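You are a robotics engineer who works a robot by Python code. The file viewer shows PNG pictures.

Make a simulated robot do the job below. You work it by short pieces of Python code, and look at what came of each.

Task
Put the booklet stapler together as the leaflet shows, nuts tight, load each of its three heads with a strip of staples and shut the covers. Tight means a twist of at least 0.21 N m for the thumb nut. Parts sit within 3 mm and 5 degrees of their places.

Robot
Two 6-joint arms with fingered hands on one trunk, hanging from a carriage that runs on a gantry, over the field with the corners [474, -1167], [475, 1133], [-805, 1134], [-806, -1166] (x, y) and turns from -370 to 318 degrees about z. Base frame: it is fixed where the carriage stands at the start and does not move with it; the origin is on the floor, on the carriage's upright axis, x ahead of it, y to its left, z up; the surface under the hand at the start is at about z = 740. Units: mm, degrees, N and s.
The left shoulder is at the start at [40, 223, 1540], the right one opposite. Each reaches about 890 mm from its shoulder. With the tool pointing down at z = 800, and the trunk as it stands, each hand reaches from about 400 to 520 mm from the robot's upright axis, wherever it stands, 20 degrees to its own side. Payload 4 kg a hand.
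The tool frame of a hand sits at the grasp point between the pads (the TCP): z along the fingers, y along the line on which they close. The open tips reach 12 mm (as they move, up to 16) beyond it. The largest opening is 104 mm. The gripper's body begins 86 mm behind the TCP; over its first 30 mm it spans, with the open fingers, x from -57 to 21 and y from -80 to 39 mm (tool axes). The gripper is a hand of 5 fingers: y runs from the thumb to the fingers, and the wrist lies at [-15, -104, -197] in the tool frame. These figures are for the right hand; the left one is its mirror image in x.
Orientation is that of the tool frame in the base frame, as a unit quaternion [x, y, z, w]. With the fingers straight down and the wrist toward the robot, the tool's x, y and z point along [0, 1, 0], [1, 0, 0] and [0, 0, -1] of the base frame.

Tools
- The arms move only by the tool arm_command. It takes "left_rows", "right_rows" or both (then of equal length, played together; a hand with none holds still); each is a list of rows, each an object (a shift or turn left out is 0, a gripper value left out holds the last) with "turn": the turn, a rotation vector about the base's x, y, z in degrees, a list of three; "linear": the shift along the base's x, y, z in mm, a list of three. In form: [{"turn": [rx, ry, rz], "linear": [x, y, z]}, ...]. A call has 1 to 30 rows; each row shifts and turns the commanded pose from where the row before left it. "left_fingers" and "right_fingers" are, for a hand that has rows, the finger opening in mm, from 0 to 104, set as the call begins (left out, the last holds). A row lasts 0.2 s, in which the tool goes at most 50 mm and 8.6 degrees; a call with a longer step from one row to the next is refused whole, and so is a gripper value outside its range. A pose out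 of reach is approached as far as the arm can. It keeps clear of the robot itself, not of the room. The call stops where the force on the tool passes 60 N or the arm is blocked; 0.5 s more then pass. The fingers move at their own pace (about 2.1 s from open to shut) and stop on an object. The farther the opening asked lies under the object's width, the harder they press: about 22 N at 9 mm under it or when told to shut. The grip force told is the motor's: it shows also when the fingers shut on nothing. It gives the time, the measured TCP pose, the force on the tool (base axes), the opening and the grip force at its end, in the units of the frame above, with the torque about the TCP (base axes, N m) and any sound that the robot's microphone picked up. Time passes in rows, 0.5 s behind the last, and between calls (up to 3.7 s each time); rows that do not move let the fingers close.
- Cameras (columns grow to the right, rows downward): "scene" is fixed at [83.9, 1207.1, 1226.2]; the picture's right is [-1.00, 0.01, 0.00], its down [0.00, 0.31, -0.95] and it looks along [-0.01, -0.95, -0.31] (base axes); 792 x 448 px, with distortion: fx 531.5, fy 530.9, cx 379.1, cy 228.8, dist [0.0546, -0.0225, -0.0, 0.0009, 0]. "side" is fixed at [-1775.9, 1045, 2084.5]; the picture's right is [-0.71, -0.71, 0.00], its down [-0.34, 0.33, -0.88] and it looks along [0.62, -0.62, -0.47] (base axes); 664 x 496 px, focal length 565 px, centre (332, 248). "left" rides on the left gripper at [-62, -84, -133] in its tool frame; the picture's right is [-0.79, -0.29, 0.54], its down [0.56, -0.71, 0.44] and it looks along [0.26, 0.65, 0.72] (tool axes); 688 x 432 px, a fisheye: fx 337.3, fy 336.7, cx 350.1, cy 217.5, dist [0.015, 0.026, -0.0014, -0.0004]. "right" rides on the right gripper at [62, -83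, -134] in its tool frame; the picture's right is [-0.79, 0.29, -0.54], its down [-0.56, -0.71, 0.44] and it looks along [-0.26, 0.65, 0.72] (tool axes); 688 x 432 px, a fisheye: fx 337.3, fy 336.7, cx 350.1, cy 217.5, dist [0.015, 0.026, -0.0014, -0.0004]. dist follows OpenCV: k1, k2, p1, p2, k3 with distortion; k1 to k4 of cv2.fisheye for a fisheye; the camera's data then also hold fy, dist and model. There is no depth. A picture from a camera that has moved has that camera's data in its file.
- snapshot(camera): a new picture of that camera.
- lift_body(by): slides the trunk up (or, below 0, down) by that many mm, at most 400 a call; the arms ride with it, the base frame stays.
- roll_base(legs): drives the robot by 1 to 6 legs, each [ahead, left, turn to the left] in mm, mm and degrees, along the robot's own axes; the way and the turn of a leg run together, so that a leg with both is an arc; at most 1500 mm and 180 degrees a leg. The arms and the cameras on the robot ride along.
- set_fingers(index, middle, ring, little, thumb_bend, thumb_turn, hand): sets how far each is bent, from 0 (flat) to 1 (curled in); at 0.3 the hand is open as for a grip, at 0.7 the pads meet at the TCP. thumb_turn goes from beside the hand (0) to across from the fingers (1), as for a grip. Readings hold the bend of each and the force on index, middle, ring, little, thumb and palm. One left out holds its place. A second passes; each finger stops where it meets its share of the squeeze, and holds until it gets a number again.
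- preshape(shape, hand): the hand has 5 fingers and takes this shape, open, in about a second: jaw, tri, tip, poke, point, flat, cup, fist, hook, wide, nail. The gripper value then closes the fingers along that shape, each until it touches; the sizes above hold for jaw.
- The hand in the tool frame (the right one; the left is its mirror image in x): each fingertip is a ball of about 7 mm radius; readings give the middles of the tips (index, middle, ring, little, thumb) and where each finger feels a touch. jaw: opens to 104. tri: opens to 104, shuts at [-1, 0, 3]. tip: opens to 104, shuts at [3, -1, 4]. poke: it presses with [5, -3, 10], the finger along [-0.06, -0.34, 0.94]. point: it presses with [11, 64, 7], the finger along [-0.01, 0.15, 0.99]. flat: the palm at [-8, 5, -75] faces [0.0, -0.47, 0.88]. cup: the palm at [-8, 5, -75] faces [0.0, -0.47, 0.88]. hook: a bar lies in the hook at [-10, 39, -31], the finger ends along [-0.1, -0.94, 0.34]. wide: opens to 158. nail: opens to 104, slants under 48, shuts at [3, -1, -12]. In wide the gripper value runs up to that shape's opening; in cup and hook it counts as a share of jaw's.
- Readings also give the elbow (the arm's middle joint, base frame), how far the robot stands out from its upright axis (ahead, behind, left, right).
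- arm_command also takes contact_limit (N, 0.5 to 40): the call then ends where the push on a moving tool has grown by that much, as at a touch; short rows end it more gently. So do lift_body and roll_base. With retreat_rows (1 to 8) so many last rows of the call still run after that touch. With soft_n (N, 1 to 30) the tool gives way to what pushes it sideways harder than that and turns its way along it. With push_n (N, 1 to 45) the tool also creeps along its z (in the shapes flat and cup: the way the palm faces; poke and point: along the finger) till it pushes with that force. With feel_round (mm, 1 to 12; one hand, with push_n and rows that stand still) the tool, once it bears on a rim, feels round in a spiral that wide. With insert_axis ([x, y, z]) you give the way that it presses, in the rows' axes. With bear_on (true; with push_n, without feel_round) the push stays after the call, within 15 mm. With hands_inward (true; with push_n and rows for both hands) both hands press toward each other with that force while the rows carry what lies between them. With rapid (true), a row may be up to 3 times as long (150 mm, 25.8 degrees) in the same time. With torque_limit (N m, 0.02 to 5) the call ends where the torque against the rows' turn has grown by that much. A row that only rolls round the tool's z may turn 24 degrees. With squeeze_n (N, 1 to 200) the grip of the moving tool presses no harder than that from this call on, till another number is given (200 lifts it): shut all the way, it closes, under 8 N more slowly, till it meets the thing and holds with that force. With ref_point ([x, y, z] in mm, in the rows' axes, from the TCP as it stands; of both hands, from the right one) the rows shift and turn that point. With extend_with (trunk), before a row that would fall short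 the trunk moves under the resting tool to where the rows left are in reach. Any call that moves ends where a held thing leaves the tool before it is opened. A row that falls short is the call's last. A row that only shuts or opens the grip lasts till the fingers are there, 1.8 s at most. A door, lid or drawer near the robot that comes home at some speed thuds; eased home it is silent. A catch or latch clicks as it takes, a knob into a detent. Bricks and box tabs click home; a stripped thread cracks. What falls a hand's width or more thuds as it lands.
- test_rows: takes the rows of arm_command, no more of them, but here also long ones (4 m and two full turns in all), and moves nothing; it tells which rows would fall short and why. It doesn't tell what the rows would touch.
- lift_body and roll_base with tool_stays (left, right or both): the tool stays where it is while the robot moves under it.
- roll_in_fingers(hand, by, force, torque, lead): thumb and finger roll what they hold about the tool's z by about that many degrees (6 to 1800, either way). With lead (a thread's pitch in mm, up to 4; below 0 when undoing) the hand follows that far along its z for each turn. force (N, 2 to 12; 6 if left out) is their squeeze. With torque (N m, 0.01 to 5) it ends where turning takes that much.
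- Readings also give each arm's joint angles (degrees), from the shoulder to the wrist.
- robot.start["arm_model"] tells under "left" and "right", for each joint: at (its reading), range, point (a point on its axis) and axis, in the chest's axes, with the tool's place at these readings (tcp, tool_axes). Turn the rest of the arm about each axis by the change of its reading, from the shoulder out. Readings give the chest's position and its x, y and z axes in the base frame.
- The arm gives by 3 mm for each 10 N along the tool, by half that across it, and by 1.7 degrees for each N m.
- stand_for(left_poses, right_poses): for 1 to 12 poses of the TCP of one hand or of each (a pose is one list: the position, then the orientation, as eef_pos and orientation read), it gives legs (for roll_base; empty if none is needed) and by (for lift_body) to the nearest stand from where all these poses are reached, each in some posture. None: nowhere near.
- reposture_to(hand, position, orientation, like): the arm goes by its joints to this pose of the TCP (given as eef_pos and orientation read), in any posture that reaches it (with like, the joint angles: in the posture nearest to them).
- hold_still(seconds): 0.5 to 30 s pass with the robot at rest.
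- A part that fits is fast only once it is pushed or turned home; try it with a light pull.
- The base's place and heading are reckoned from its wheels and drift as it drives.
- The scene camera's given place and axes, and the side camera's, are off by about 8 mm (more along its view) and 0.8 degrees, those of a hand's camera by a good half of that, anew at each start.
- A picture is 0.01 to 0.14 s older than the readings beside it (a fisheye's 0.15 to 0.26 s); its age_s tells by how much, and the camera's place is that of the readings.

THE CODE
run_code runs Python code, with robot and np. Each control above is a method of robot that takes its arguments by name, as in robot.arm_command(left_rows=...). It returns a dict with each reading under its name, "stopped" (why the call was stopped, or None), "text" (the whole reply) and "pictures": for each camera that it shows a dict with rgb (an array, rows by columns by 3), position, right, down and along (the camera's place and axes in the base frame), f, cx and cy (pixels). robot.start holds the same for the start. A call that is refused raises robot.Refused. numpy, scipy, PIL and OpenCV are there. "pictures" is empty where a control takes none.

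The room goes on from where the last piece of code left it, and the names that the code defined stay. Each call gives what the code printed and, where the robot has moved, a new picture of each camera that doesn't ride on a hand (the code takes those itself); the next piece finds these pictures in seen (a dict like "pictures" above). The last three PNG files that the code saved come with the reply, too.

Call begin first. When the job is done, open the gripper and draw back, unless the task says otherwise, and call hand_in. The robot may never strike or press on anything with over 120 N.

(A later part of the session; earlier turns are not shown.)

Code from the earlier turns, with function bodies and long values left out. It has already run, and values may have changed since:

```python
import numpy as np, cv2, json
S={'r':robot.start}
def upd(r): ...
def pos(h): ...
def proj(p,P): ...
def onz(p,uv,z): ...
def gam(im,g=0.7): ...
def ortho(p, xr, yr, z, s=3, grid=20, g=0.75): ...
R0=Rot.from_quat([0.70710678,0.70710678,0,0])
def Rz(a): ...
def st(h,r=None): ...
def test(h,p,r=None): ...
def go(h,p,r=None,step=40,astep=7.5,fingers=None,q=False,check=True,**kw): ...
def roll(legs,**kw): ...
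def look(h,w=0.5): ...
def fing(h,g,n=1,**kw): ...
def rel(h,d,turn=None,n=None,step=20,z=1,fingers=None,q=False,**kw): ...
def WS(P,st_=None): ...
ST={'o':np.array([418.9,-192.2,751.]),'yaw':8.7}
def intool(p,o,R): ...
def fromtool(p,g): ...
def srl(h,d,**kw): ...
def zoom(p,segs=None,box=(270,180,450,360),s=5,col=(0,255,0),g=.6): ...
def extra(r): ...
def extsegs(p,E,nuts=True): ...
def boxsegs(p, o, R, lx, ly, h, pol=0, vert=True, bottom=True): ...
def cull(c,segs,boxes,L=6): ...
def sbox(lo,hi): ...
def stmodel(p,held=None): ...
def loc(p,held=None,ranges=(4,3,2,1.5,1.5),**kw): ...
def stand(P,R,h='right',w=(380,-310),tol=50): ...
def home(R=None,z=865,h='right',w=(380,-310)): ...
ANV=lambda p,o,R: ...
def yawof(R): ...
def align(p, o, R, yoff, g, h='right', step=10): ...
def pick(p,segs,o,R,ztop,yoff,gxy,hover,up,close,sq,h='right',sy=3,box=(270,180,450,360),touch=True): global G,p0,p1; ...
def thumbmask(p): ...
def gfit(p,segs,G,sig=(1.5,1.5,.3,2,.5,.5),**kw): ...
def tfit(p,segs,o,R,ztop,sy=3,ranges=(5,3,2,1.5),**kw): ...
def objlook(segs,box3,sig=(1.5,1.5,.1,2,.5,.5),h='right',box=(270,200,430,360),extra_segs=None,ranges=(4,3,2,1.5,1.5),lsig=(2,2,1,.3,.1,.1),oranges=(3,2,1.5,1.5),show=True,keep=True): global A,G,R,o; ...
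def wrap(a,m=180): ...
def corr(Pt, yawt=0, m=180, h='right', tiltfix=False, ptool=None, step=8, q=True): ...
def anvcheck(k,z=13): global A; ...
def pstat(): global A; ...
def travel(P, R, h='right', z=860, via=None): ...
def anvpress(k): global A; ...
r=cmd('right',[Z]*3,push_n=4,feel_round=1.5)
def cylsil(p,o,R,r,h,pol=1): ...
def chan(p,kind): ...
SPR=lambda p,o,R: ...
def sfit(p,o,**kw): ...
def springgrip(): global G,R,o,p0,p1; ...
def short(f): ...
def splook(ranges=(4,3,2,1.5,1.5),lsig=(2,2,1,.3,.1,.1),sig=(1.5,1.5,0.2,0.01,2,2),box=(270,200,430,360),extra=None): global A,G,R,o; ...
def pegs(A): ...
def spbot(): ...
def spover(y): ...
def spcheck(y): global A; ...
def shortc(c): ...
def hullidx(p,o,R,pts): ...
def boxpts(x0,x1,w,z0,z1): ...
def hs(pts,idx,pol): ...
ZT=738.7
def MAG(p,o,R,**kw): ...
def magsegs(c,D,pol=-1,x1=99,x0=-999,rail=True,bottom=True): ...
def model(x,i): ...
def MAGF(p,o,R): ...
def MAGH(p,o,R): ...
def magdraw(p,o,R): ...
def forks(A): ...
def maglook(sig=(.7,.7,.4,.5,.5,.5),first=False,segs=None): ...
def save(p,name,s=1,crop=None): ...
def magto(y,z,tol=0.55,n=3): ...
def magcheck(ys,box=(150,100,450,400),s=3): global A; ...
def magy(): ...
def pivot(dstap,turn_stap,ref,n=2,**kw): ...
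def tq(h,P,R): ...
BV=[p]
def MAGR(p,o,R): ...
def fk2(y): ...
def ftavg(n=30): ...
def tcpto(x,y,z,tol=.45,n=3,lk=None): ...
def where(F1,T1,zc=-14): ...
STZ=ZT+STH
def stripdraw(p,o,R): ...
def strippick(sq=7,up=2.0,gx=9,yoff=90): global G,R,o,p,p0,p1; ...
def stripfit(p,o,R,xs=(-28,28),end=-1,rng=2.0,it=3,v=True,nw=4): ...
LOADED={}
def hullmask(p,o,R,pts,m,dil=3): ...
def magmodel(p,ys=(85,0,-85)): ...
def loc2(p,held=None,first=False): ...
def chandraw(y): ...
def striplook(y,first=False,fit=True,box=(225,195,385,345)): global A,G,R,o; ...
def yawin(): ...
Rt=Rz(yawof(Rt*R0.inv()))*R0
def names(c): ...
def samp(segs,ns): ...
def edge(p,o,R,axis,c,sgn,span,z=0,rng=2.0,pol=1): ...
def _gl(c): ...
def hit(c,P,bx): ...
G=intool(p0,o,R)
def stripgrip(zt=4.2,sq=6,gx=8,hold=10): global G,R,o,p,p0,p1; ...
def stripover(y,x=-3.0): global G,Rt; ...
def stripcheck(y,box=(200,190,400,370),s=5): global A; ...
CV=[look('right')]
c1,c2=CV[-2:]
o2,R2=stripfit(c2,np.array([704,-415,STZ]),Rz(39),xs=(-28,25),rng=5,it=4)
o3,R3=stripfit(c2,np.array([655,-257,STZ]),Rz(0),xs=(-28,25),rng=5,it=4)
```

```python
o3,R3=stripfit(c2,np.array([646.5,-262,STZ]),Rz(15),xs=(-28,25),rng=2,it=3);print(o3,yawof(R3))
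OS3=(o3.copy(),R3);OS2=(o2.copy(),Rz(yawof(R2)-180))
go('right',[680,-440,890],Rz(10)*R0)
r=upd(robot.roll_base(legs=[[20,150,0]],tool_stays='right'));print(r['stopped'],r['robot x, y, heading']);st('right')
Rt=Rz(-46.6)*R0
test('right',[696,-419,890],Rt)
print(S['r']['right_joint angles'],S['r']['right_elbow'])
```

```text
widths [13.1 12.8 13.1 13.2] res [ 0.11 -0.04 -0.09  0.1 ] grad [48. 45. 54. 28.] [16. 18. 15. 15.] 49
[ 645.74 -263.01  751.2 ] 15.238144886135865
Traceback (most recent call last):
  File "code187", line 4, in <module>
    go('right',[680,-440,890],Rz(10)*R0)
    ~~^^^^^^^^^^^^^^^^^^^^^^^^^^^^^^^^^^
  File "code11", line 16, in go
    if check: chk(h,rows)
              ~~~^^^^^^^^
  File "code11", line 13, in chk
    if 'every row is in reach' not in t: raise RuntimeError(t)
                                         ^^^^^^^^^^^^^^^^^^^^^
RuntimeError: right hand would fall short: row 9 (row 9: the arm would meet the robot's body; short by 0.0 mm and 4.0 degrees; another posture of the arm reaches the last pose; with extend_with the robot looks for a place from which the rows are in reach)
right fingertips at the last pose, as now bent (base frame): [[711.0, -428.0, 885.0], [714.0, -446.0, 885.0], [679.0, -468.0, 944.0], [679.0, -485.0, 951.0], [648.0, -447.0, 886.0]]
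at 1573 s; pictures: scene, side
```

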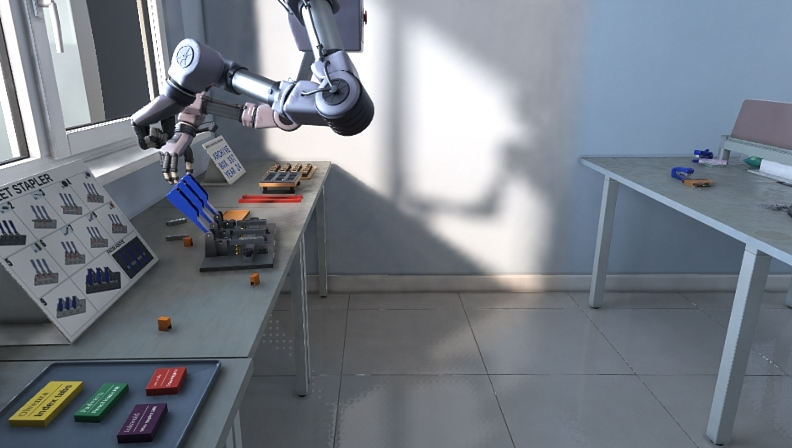

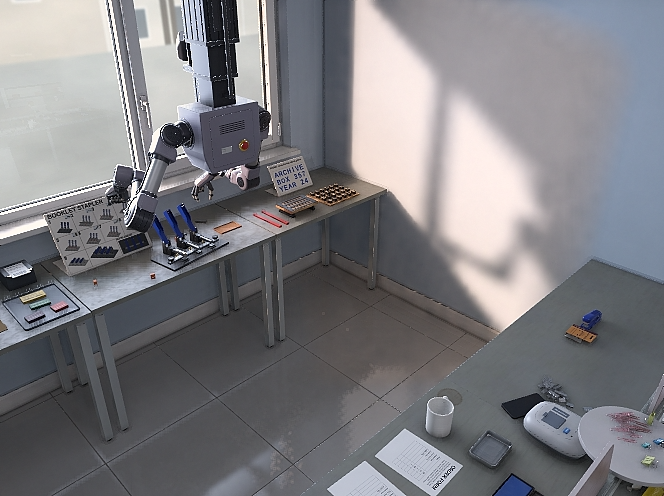

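```python
def rstay(d,h='right'):
    b=np.array(S['r']['robot x, y, heading']);dl=Rz(-b[2]).apply([d[0],d[1],0])
    r=upd(robot.roll_base(legs=[[float(dl[0]),float(dl[1]),float(-b[2])]],tool_stays=h));print('base',r['robot x, y, heading'],r['stopped'],pos(h));return r
rstay([0,110])
go('right',[685,-435,885],Rz(10)*R0)
rstay([35,100])
Rt=Rz(-46.6)*R0
go('right',[696,-419,885],Rt)
print(S['r']['right_joint angles'],S['r']['right_elbow'])
fing('right',28,squeeze_n=6)
go('right',[696,-419,800],Rt)
p=look('right'); o,R=stripfit(p,*OS2,xs=(-28,15),rng=4,it=4);print(o,yawof(R),intool(p,o,R)[0])
save(np.hstack([zoom(p,stripdraw(p,o,R),box=(200,180,450,400),s=4),zoom(p,None,box=(200,180,450,400),s=4)]),'a.png')
```

```text
base [195.3, -147.2, 0.0] None [ 680.2 -436.4  879.8]
right pos [ 683.  -434.6  884.6] rpy [ 0.41  0.05 10.07] F [-0.7, -0.2, 0.3] T [0.0, 0.03, -0.02] gap 47.8 gf 0.0 ff [0.0, 0.1, 0.0, 0.0, 0.0, 0.0] stop None
base [225.1, -47.6, -0.0] None [ 684.9 -432.4  884.6]
right pos [ 695.4 -418.6  885.7] rpy [  0.19   0.17 -46.46] F [0.1, -0.6, -0.1] T [0.0, -0.05, -0.01] gap 47.8 gf 0.1 ff [0.0, 0.0, 0.0, 0.0, 0.0, 0.0] stop None
[1.1, 4.6, 0.0, 93.9, -23.1, -70.1, 50.7] [305.1, -298.3, 1058.7]
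right pos [ 697.7 -419.   799.6] rpy [  0.26   0.02 -46.82] F [-0.1, 0.8, -0.2] T [0.01, 0.02, 0.0] gap 29.9 gf 0.0 ff [0.0, 0.1, 0.0, 0.1, 0.1, 0.0] stop None
   widths [12.3 12.4 12.4 12.6] res [ 0.   -0.04  0.06 -0.03] grad [83. 66. 62. 59.] [90. 75. 76. 78.] 118
[ 702.9  -415.66  751.2 ] -139.59485087142207 [ 5.94  1.49 48.53]
at 1586 s; pictures: scene, side, a.png
```

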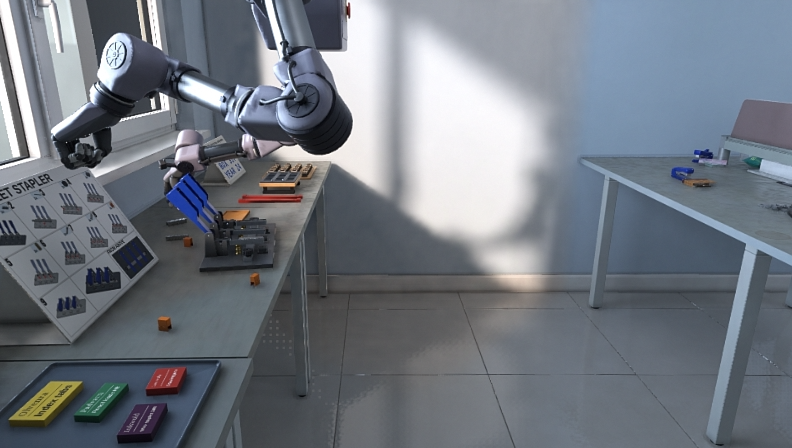

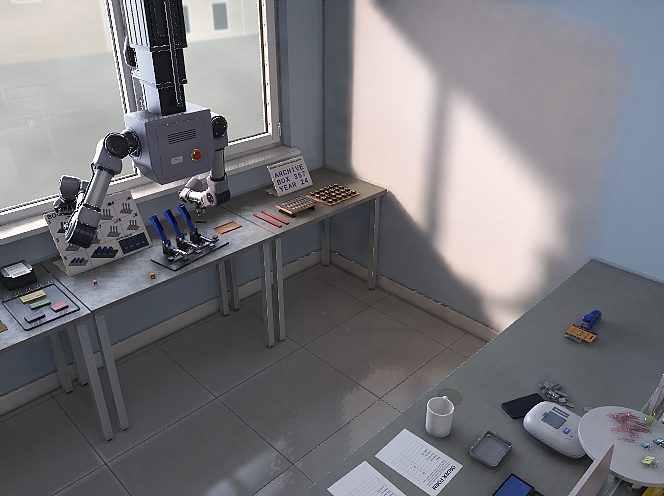

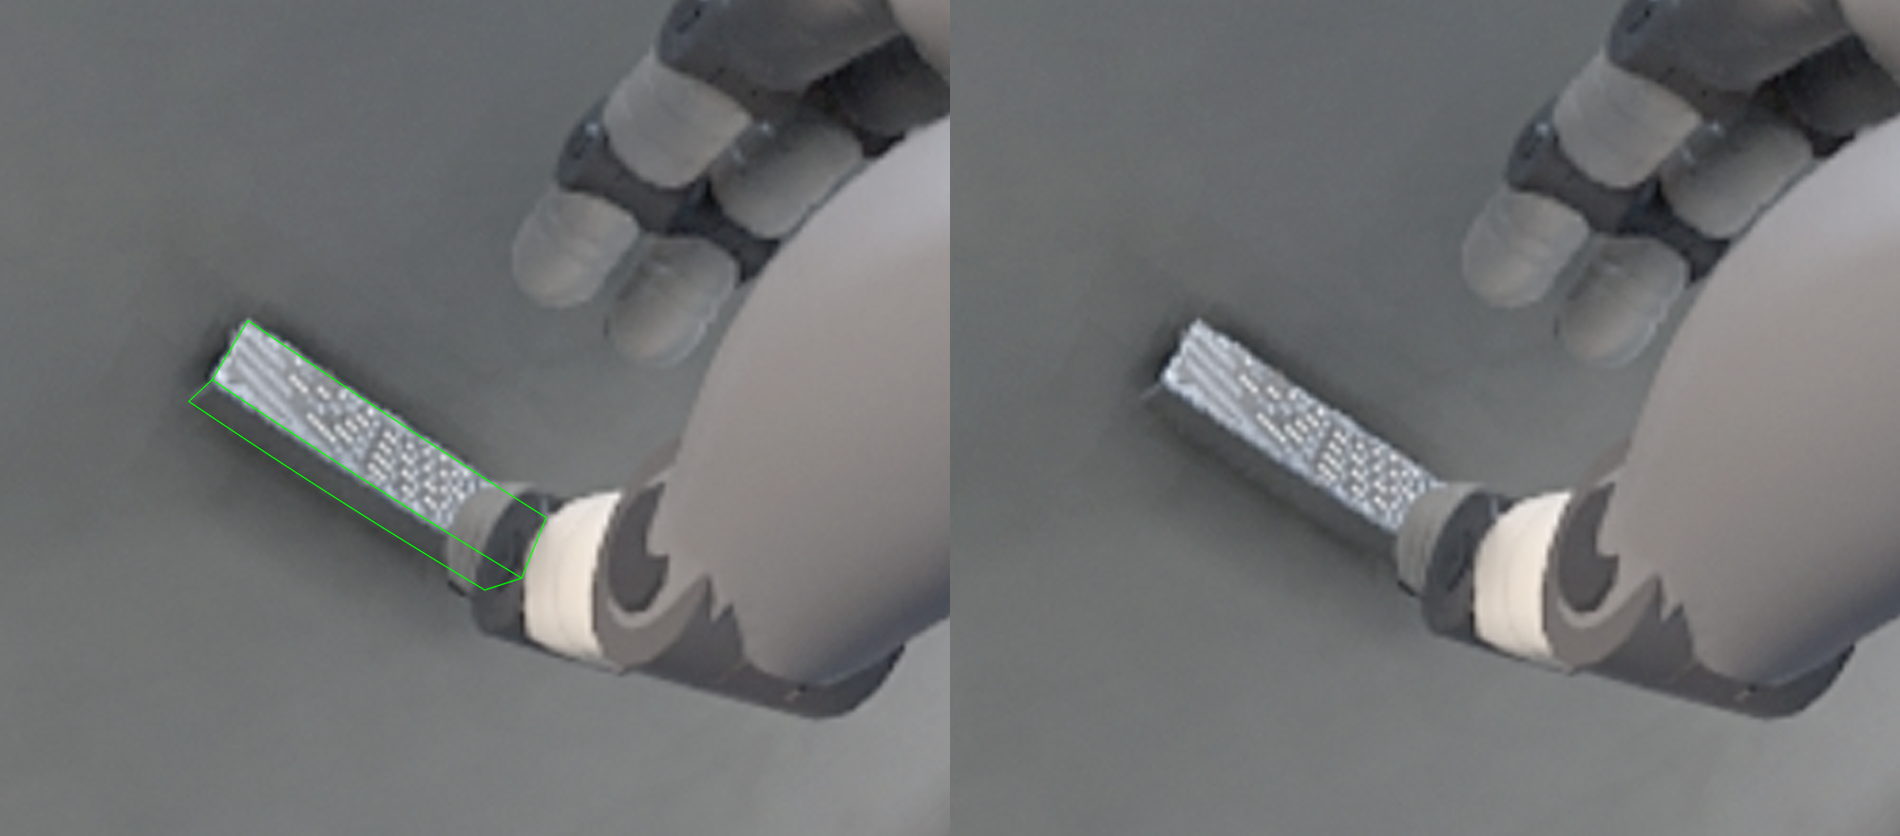

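```python
stripgrip(zt=4.2,gx=6,hold=4)
```

```text
widths [12.4 12.7 12.3 12.1] res [ 0.08 -0.08 -0.08  0.22] grad [78. 61. 46. 40.] [70. 82. 60. 67.] 110
hover [ 701.6  -416.18  751.2 ] -138.7342818510675 [ 5.92 -2.36 16.48]
  >> stopped in row 12 (right hand): the force on the tool changed by as much as was asked; the commanded pose now lies on the row's line, as far along as the tool got
right pos [ 699.6 -421.4  752.1] rpy [ -0.09  -0.21 -45.59] F [0.0, 0.9, -0.2] T [-0.03, -0.05, -0.02] gap 27.6 gf 5.0 ff [0.0, 0.0, 0.1, 0.1, 0.0, 0.0] stop stopped in row 12 (right hand): the force on the tool changed by as much as was asked; the commanded pose now lies on the row's line, as far along as the tool got
   widths [12.8 12.5 12.  12.3] res [-0.01 -0.07  0.43 -0.08] grad [74. 62. 51. 48.] [58. 79. 86. 88.] 124
open [6.23 0.73 3.29]
right pos [ 698.3 -420.1  754.5] rpy [ -0.09  -0.21 -45.59] F [-0.7, 0.3, -0.2] T [-0.02, 0.0, -0.01] gap 10.0 gf 5.8 ff [3.2, 2.1, 0.0, 0.0, 5.3, 0.0] stop None
   widths [12.2 12.7 12.5 12.7] res [-0.05  0.09 -0.01 -0.02] grad [71. 65. 65. 46.] [57. 74. 65. 60.] 115
gripped [ 6.07 -1.22  3.29] -137.74155706506963 [[6.0, 10.6, 4.1], [-10.1, 10.6, 4.1], [-27.2, -5.1, -64.7], [-42.8, -8.0, -71.1], [0.3, -13.8, 2.1]]
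right pos [ 699.2 -420.7  759.3] rpy [ -0.13  -0.32 -45.59] F [0.1, 0.4, -0.7] T [0.02, 0.01, -0.01] gap 9.9 gf 5.9 ff [3.2, 2.1, 0.1, 0.1, 5.3, 0.1] stop None
   widths [12.2 12.6 12.6 12.6] res [-0.04  0.07 -0.02 -0.01] grad [58. 58. 60. 40.] [46. 63. 63. 50.] 92
lifted [ 6.07 -1.16  3.29] -137.59208981416592
   widths [12.2 12.6 12.6 12.6] res [-0.04  0.07 -0.02 -0.01] grad [62. 65. 62. 41.] [49. 67. 67. 55.] 99
later [ 6.07 -1.16  3.29] -137.54226739719803
right pos [ 699.1 -420.7  759.2] rpy [ -0.09  -0.21 -45.59] F [0.0, -0.5, -0.1] T [0.02, 0.01, 0.03] gap 9.9 gf 6.3 ff [3.1, 2.1, 0.0, 0.0, 5.2, 0.1] stop None
at 1602 s; pictures: scene, side, a.png
```

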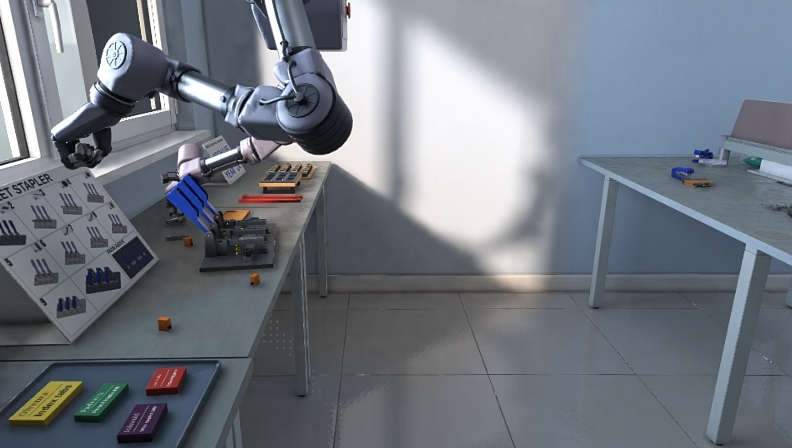

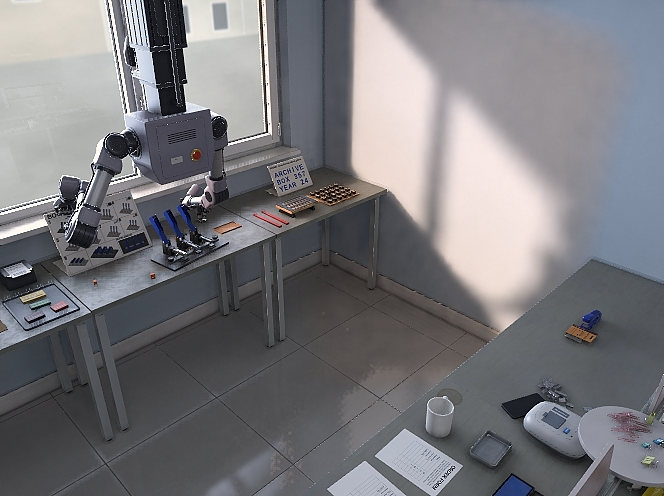

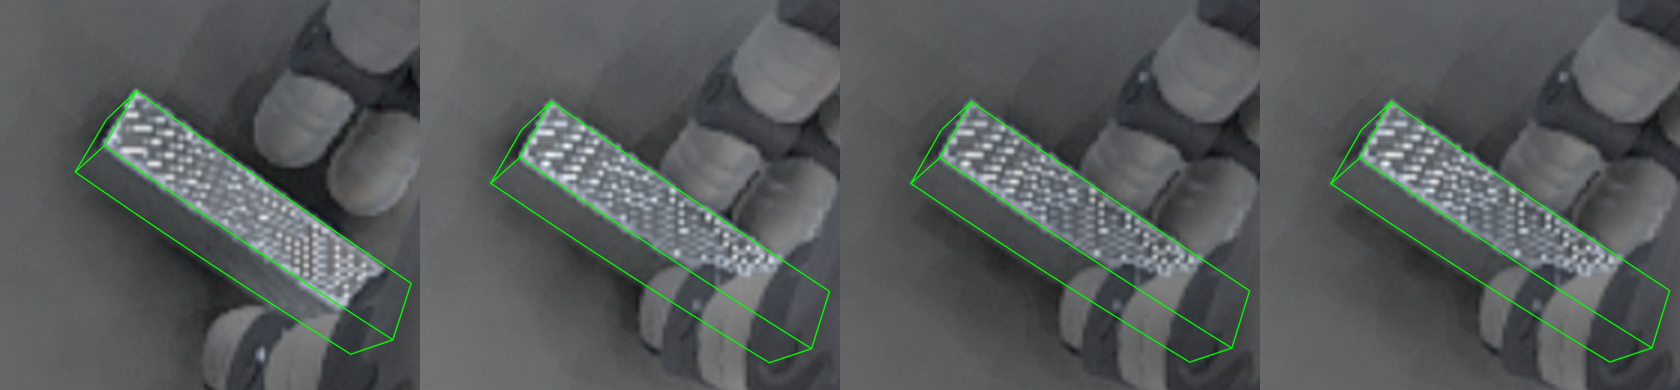

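```python
rel('right',[0,0,25]);go('right',[695,-430,865])
roll([[-200,-40,0]]);st('right')
p=look('right');o,R=stripfit(p,*fromtool(p,G),xs=(-28,-5));print(intool(p,o,R)[0])
go('right',[440,-440,865],Rz(-20)*R0)
stripover(0)
```

```text
right pos [ 699.  -421.3  784.6] rpy [ -0.13  -0.32 -45.59] F [0.8, -0.1, -0.4] T [-0.02, 0.0, 0.03] gap 9.9 gf 6.4 ff [3.1, 2.2, 0.0, 0.0, 5.1, 0.0] stop None
right pos [ 694.2 -430.3  863.3] rpy [ -0.11   0.04 -45.59] F [0.5, -0.4, -0.5] T [0.0, 0.01, 0.0] gap 9.9 gf 6.5 ff [3.1, 2.1, 0.1, 0.0, 5.2, 0.0] stop None
base [21.7, -87.1, -0.3] None
right pos [ 487.4 -471.   863.1] rpy [ -0.15  -0.06 -45.8 ] F [-0.4, -0.2, -0.3] T [-0.02, -0.02, -0.02] gap 10.4 gf 6.4 ff [3.1, 2.3, 0.0, 0.0, 5.4, 0.0] stop None
   widths [12.  12.  11.9 11.9] res [ 0.06 -0.13  0.08 -0.01] grad [121.  79. 134.  99.] [72. 74. 78. 34.] 148
[ 5.65 -0.65  3.29]
right pos [ 440.1 -440.1  864.8] rpy [ -0.16  -0.03 -19.79] F [0.3, -0.4, -0.3] T [0.0, 0.04, -0.02] gap 10.6 gf 5.6 ff [3.2, 2.1, 0.0, 0.0, 5.4, 0.0] stop None
base [23.4, 23.1, 0.2] None
base [74.5, 20.4, 0.3] None
right pos [ 419.2 -190.6  827.6] rpy [  0.13   0.1  101.02] F [-0.3, 1.5, -0.2] T [-0.02, -0.02, 0.04] gap 9.0 gf 6.1 ff [2.8, 2.5, 0.1, 0.1, 5.2, 0.0] stop None
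strip [-4.33  1.23 74.39] [ 0.52  0.06 -0.37] in tool [ 5.86 -1.08  3.29] tcp [ 1.49  2.55 77.68] corr [-0.79 -1.05 -0.98  0.09] F [0.14, -0.13, -0.11] [2.8, 2.5, 0.0, 0.0, 5.2, 0.0]
strip [-2.73 -0.29 54.2 ] [ 0.63  0.24 -0.2 ] in tool [ 5.95 -0.78  3.29] tcp [ 3.21  0.67 57.47] corr [-0.97  0.25 -0.87 -0.03] F [0.41, -0.08, -0.23] [2.8, 2.3, 0.0, 0.0, 5.2, 0.0]
at 1621 s; pictures: scene, side, a.png
```

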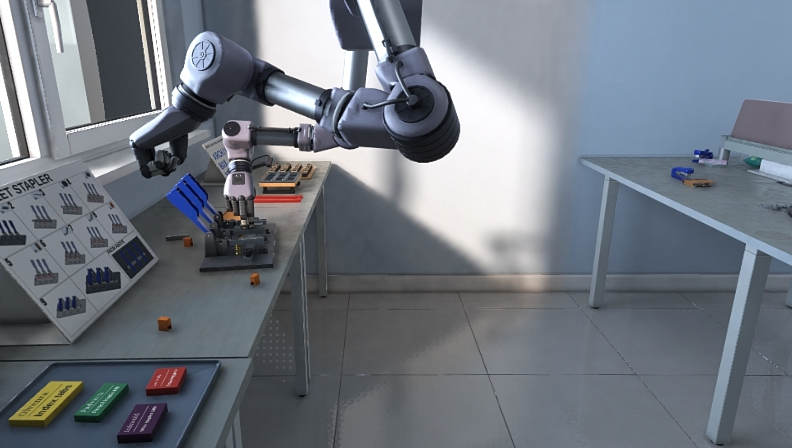

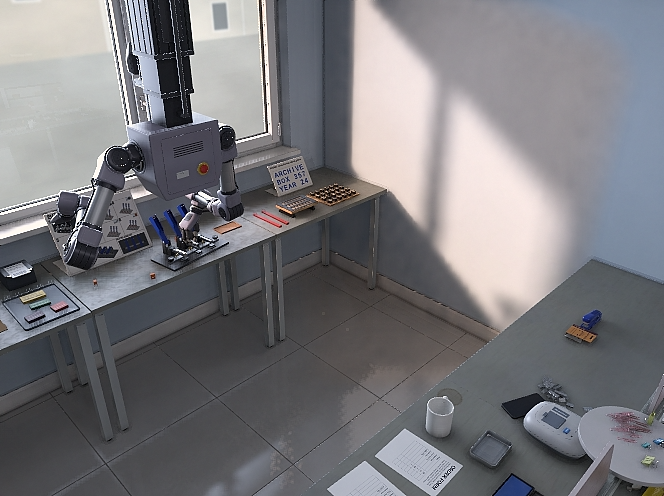

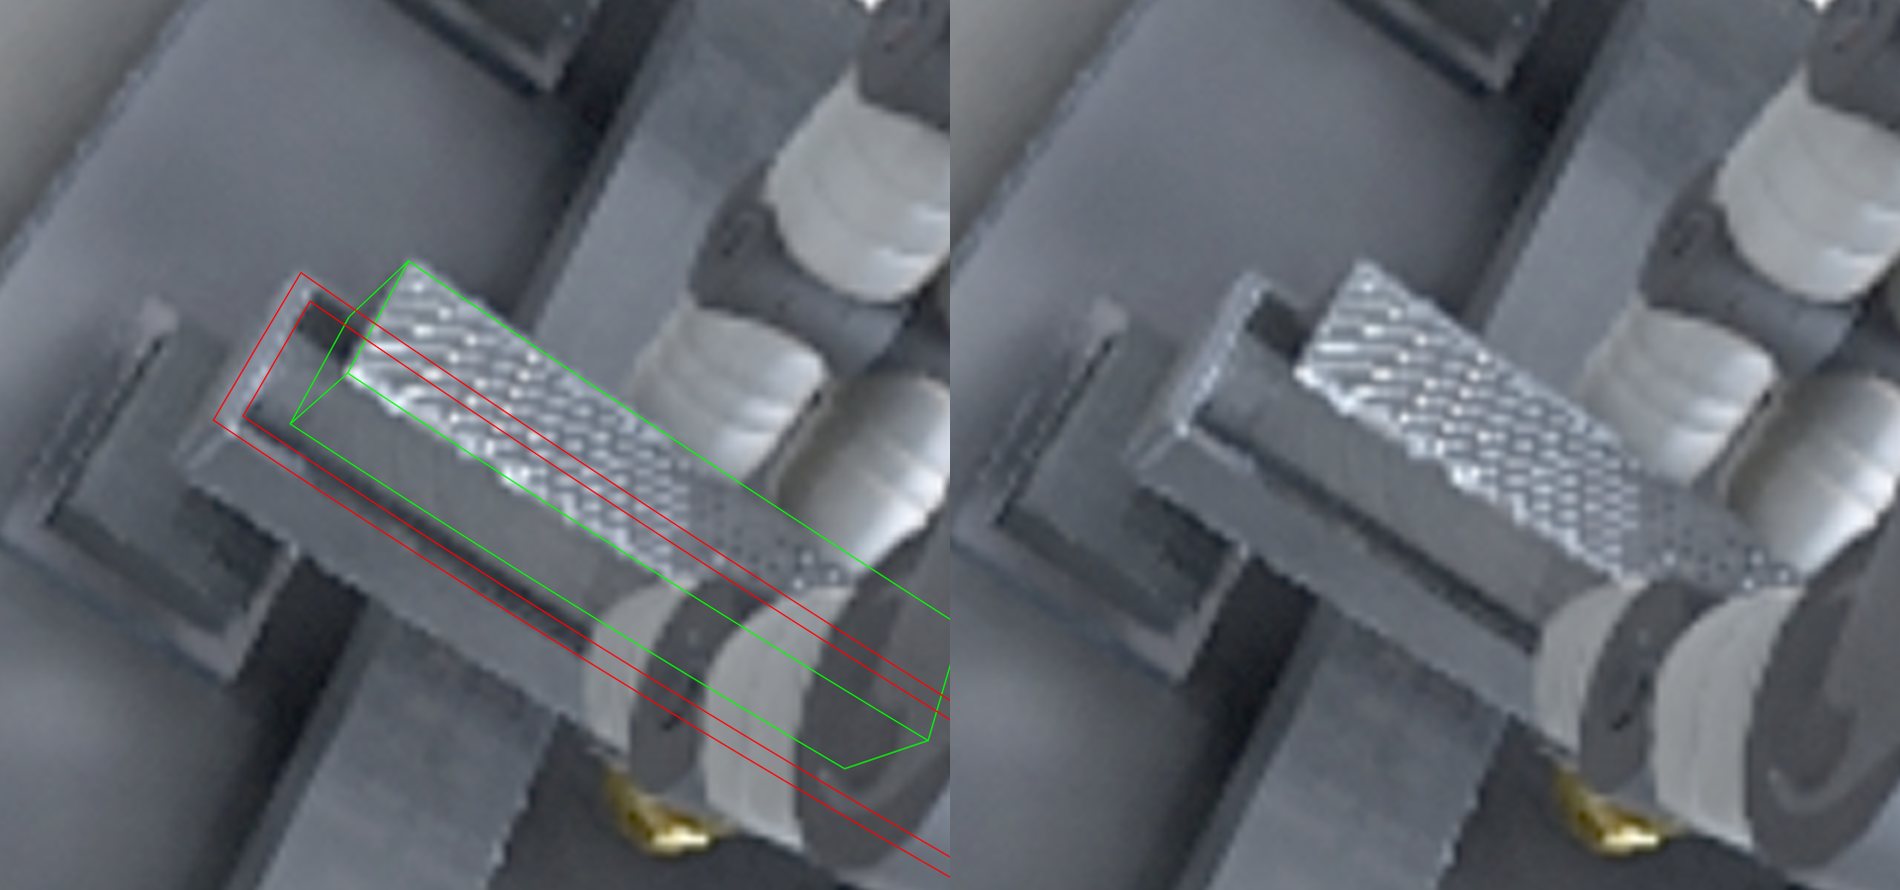

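```python
r=srl('right',[0,0,-10],n=12,contact_limit=1.5)
g=striplook(0)
```

```text
>> stopped in row 12 (right hand): the force on the tool changed by as much as was asked; the commanded pose now lies on the row's line, as far along as the tool got
right pos [ 421.9 -190.2  802.2] rpy [  0.23  -0.02 100.44] F [0.1, 0.3, 0.5] T [0.01, -0.03, -0.02] gap 9.0 gf 6.2 ff [2.8, 3.2, 0.0, 0.1, 5.4, 0.1] stop stopped in row 12 (right hand): the force on the tool changed by as much as was asked; the commanded pose now lies on the row's line, as far along as the tool got
strip [-3.07 -0.08 47.28] [ 0.49  0.23 -0.25] in tool [ 5.97 -1.43  3.29] tcp [ 2.86  1.53 50.55] corr [ 0.41  0.05  0.65 -0.04] F [-0.54, 0.49, 0.63] [2.8, 3.2, 0.0, 0.1, 5.4, 0.0]
at 1624 s; pictures: scene, side, a.png
```

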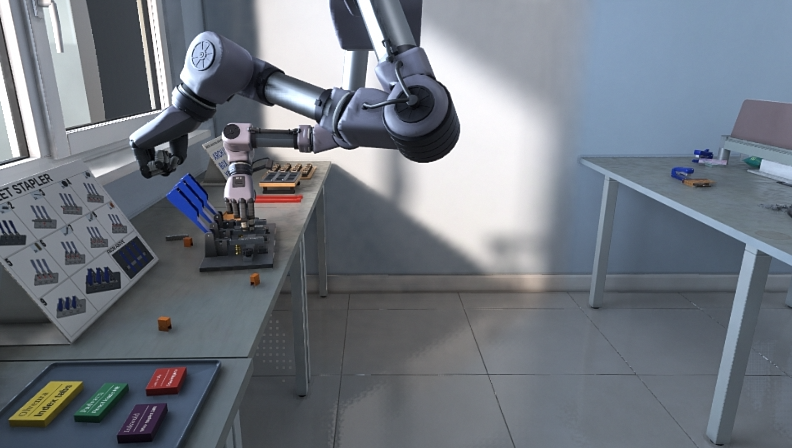

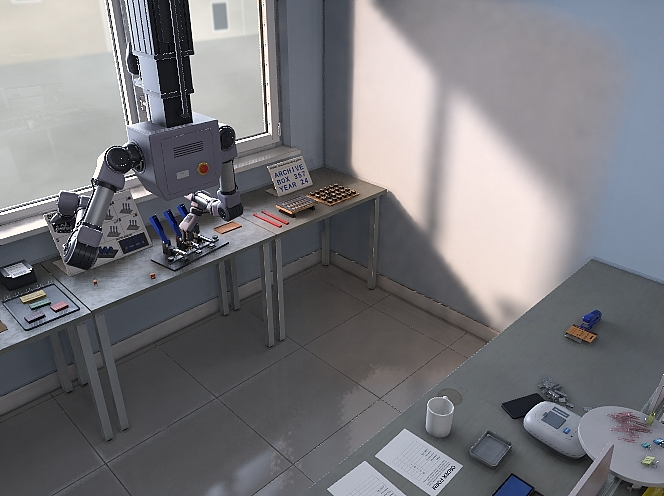

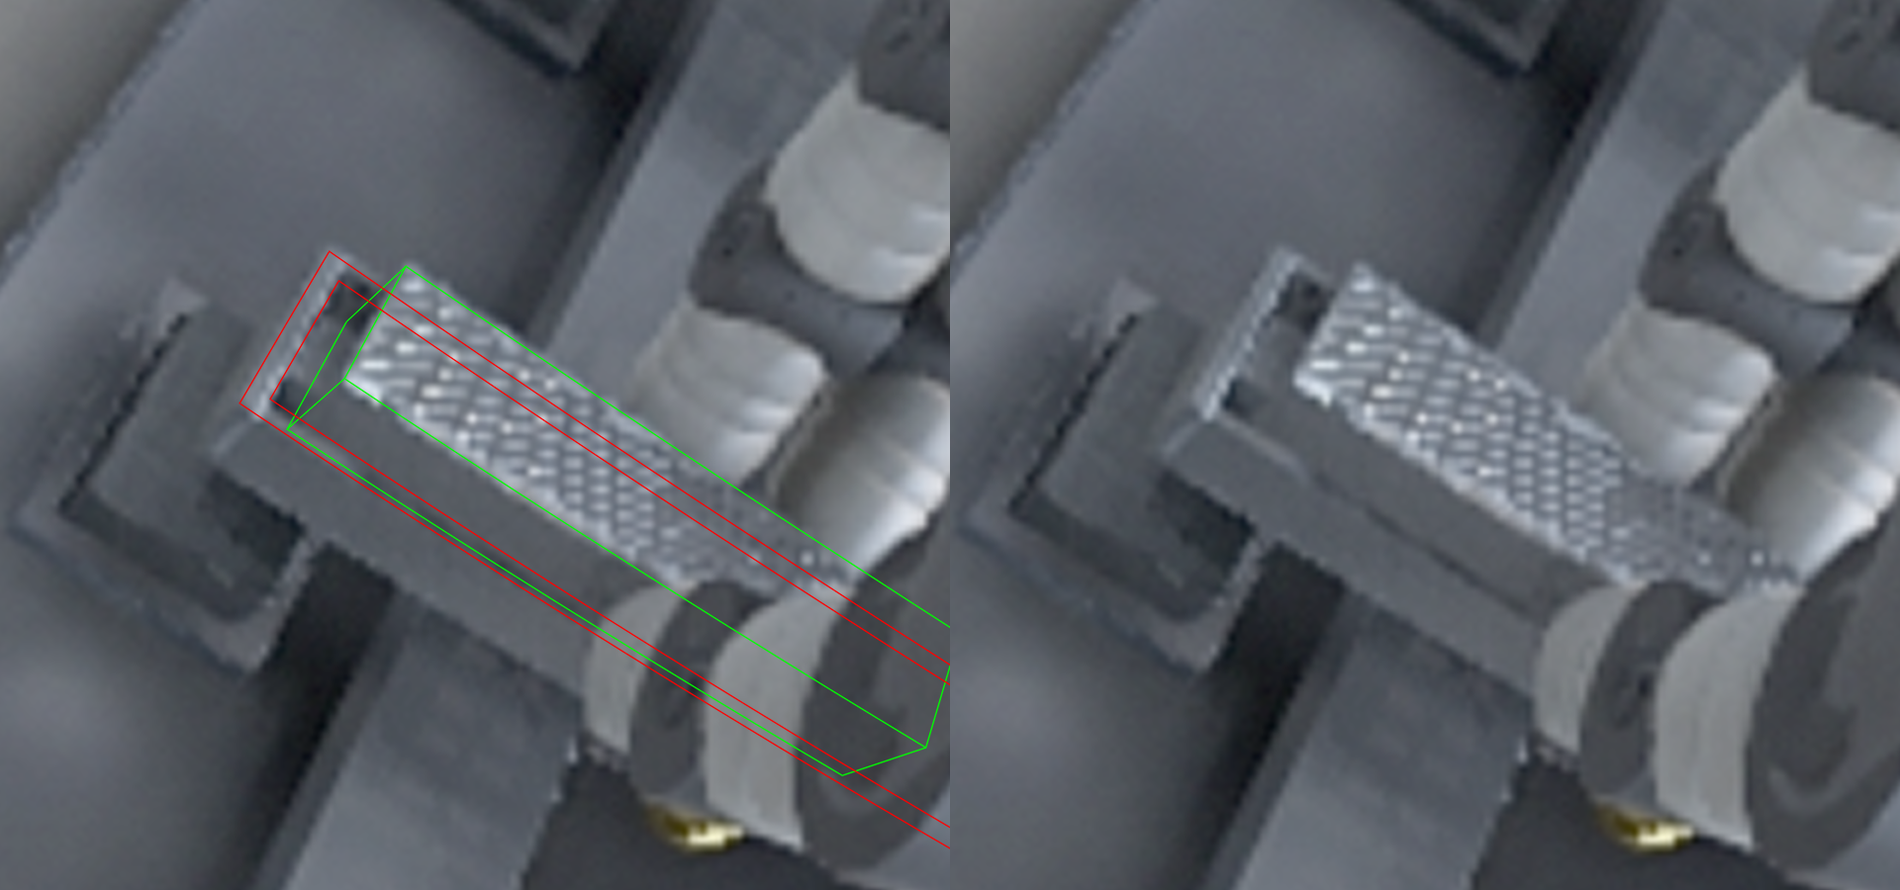

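```python
G=g
srl('right',[0,0,0.8],n=1,q=True)
r=srl('right',[-7,0,0],n=10,contact_limit=1.5)
g=striplook(0)
```

```text
>> stopped in row 10 (right hand): the force on the tool changed by as much as was asked; the commanded pose now lies on the row's line, as far along as the tool got
right pos [ 416.7 -190.9  801.6] rpy [  0.11  -0.01 100.44] F [1.9, 0.1, 0.5] T [0.0, -0.01, 0.01] gap 9.0 gf 5.8 ff [2.6, 2.5, 0.1, 0.0, 5.2, 0.0] stop stopped in row 10 (right hand): the force on the tool changed by as much as was asked; the commanded pose now lies on the row's line, as far along as the tool got
strip [-6.54  0.41 48.59] [ 2.54  0.17 -0.2 ] in tool [ 5.86 -0.92  3.29] tcp [-0.7   1.5  51.87] corr [-1.28  0.02 -1.17 -0.  ] F [1.15, -0.13, 0.06] [2.7, 2.2, 0.0, 0.0, 5.3, 0.0]
at 1628 s; pictures: scene, side, a.png
```

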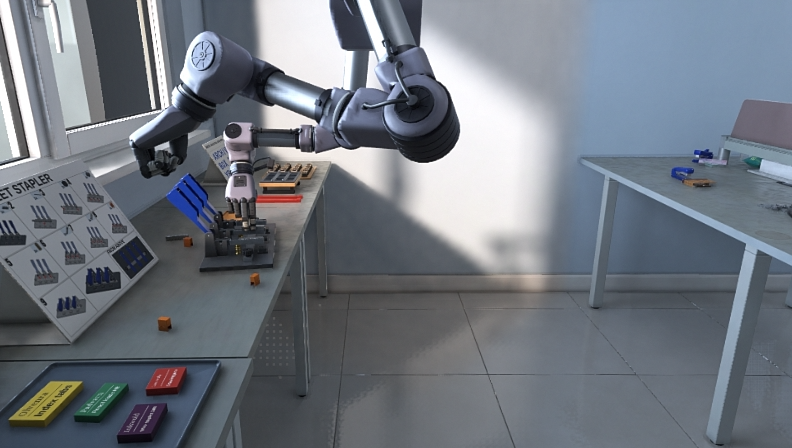

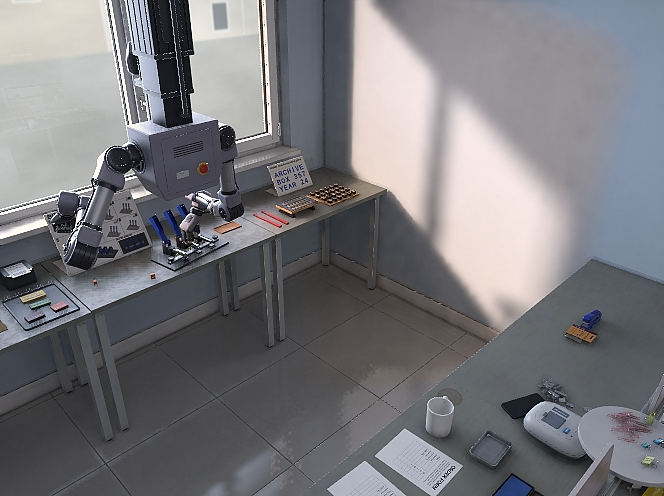

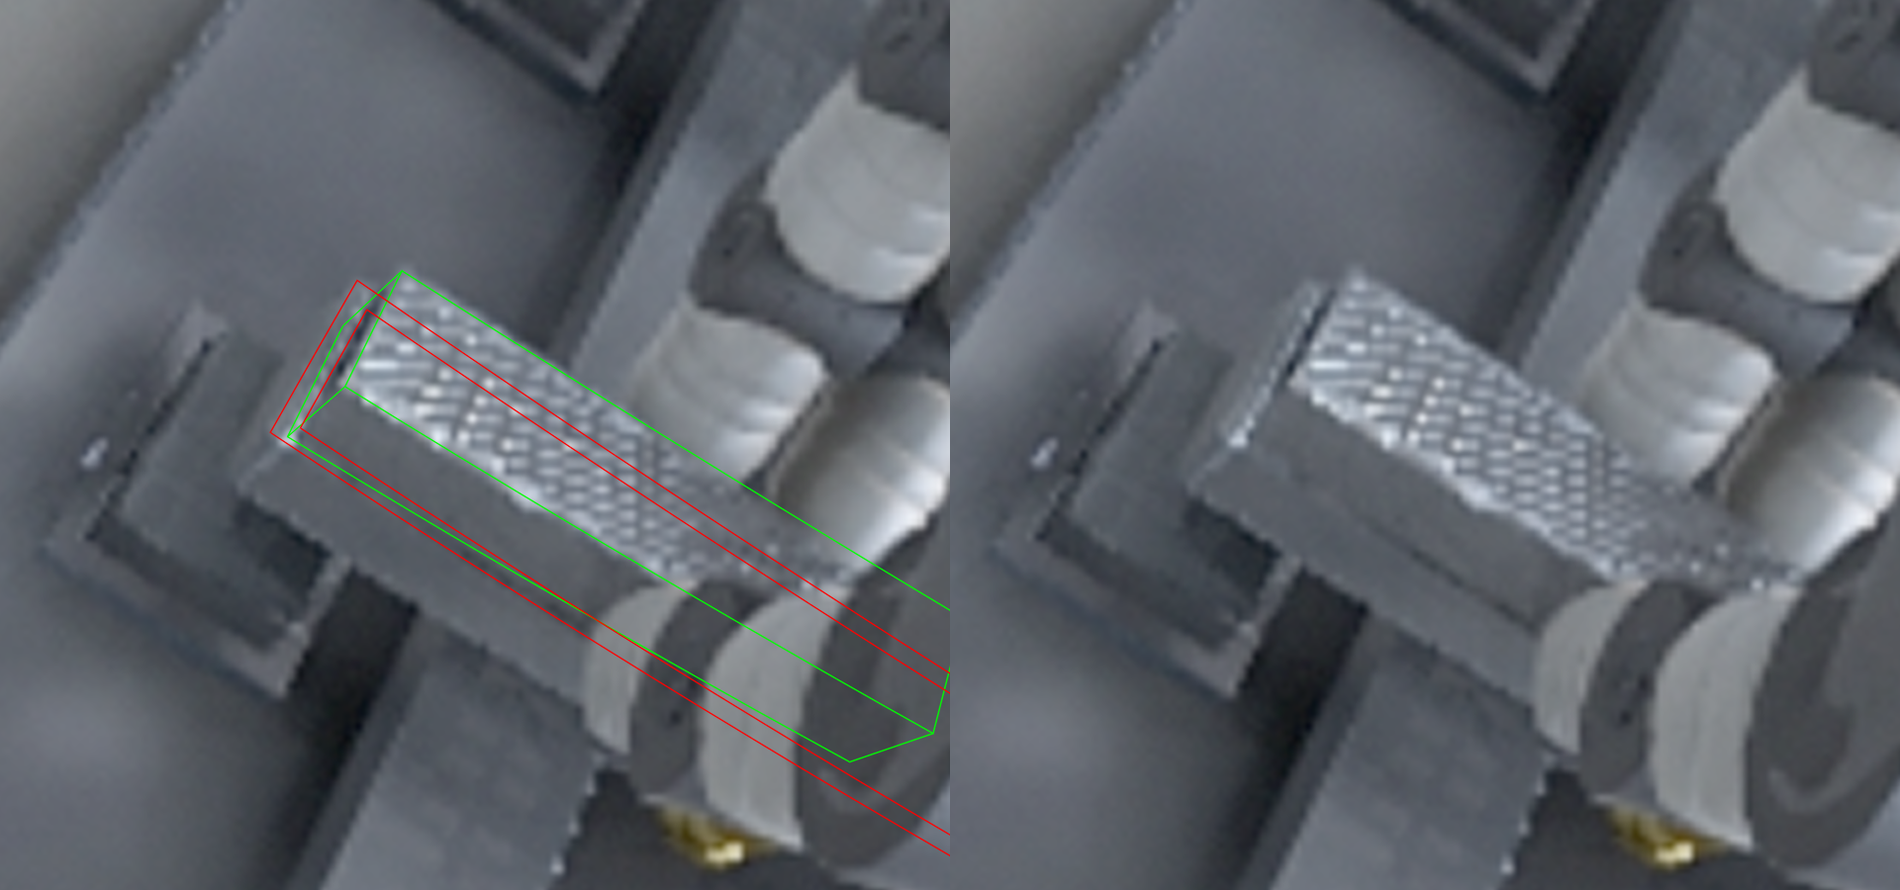

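```python
r=srl('right',[0.3,0,-4],n=6,contact_limit=1.5)
fing('right',24,n=4);st('right')
rel('right',[0,0,40],n=6)
LOADED[0]=-40
stripcheck(0)
```

```text
>> stopped in row 4 (right hand): the force on the tool changed by as much as was asked; the commanded pose now lies on the row's line, as far along as the tool got
right pos [ 417.1 -190.9  801.5] rpy [  0.23  -0.02 100.44] F [0.1, -0.2, 0.6] T [0.03, -0.01, -0.01] gap 9.0 gf 5.9 ff [2.6, 3.4, 0.1, 0.0, 5.4, 0.1] stop stopped in row 4 (right hand): the force on the tool changed by as much as was asked; the commanded pose now lies on the row's line, as far along as the tool got
right pos [ 417.4 -192.4  801.2] rpy [  0.23  -0.02 100.44] F [-0.1, -0.4, 0.0] T [0.03, 0.01, -0.03] gap 23.1 gf 0.0 ff [0.0, 0.0, 0.1, 0.0, 0.0, 0.0] stop None
right pos [ 416.9 -192.   841.1] rpy [  0.24   0.09 100.44] F [0.0, 1.1, -0.1] T [-0.02, -0.04, 0.02] gap 23.1 gf 0.1 ff [0.0, 0.0, 0.0, 0.0, 0.0, 0.0] stop None
   widths [12.5 12.7 12.9 13.2] res [-0.   -0.02  0.05 -0.07] grad [89. 88. 88. 56.] [78. 80. 64. 25.] 74
strip [-5.57 -0.29 41.  ] [-0.06  0.    0.  ]
at 1633 s; pictures: scene, side, b.png
```

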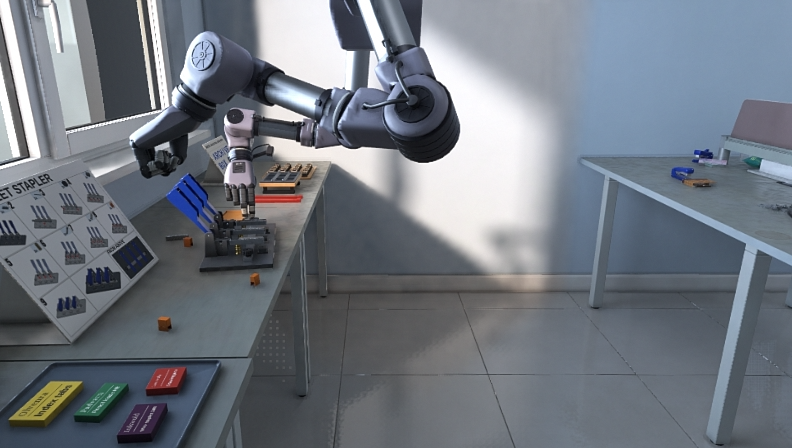

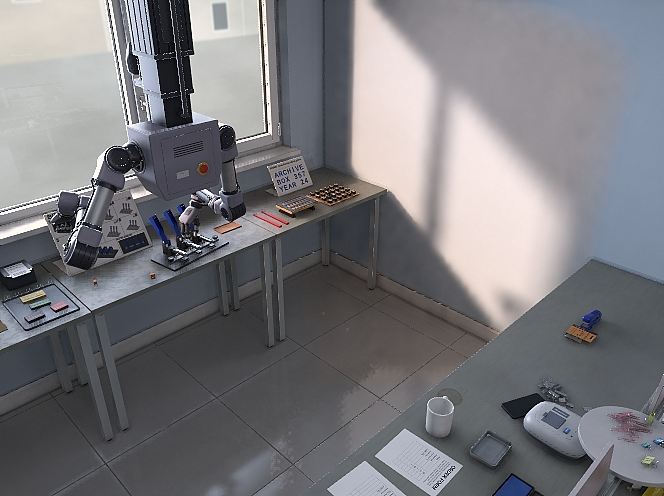

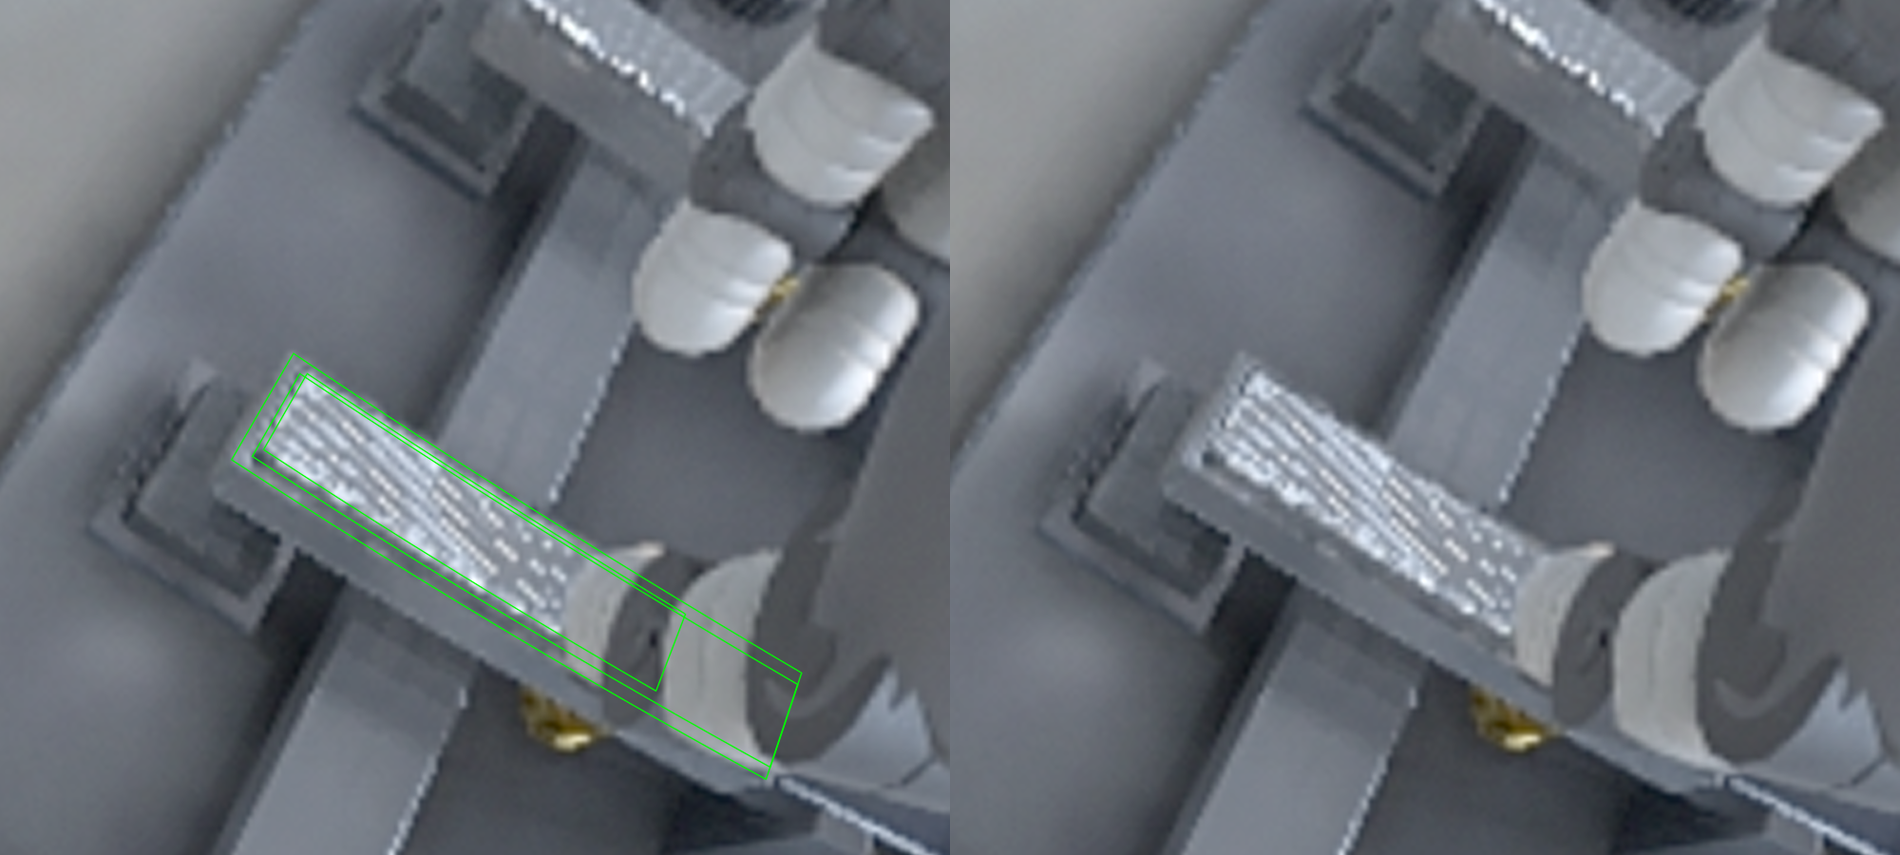

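```python
C1=loc2(c1,first=True);C2=loc2(c2,first=True);print(C1['corr'],C2['corr'])
def sortho(p,yy,xr,zr,s=5,grid=10,g=.6):
    H=int((zr[1]-zr[0])*s);W=int((xr[1]-xr[0])*s)
    ZZ,XX=np.meshgrid(zr[1]-(np.arange(H)+.5)/s,xr[0]+(np.arange(W)+.5)/s,indexing='ij')
    P=ST['o']+Rz(ST['yaw']).apply(np.stack([XX.ravel(),np.full(XX.size,yy),ZZ.ravel()],1))
    uv=proj(p,P).reshape(H,W,2).astype(np.float32)
    im=np.ascontiguousarray(gam(cv2.remap(p['rgb'],uv[...,0],uv[...,1],cv2.INTER_CUBIC),g));ov=im.copy()
    xs=np.arange(np.ceil(xr[0]/grid)*grid,xr[1],grid);zs=np.arange(np.ceil(zr[0]/grid)*grid,zr[1],grid)
    for x in xs: u=int((x-xr[0])*s);cv2.line(ov,(u,0),(u,H),(0,255,0),1)
    for z in zs: v=int((zr[1]-z)*s);cv2.line(ov,(0,v),(W,v),(0,255,0),1)
    im=cv2.addWeighted(im,.8,ov,.2,0)
    for x in xs: cv2.putText(im,'%d'%x,(int((x-xr[0])*s)-10,12),0,0.4,(255,255,0),1)
    for z in zs: cv2.putText(im,'%d'%z,(2,int((zr[1]-z)*s)+4),0,0.4,(255,255,0),1)
    return im
save(np.hstack([sortho(C1,-97,(50,230),(0,220),s=5),sortho(C2,-97,(50,230),(0,220),s=5)]),'a.png')
save(zoom(C1,None,box=(180,0,420,130),s=7),'b.png')
print(WS(C1['position']),WS(C2['position']),WS(OS3[0]))
```

```text
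[ 1.33 -1.58  2.34 -0.08  0.12 -0.02] [ 0.13 -0.35  0.94 -0.03  0.15 -0.13]
[  44.04 -343.17  258.74] [ 123.77 -326.21  259.03] [ 213.52 -104.31    0.2 ]
at 1633 s; pictures: a.png, b.png
```

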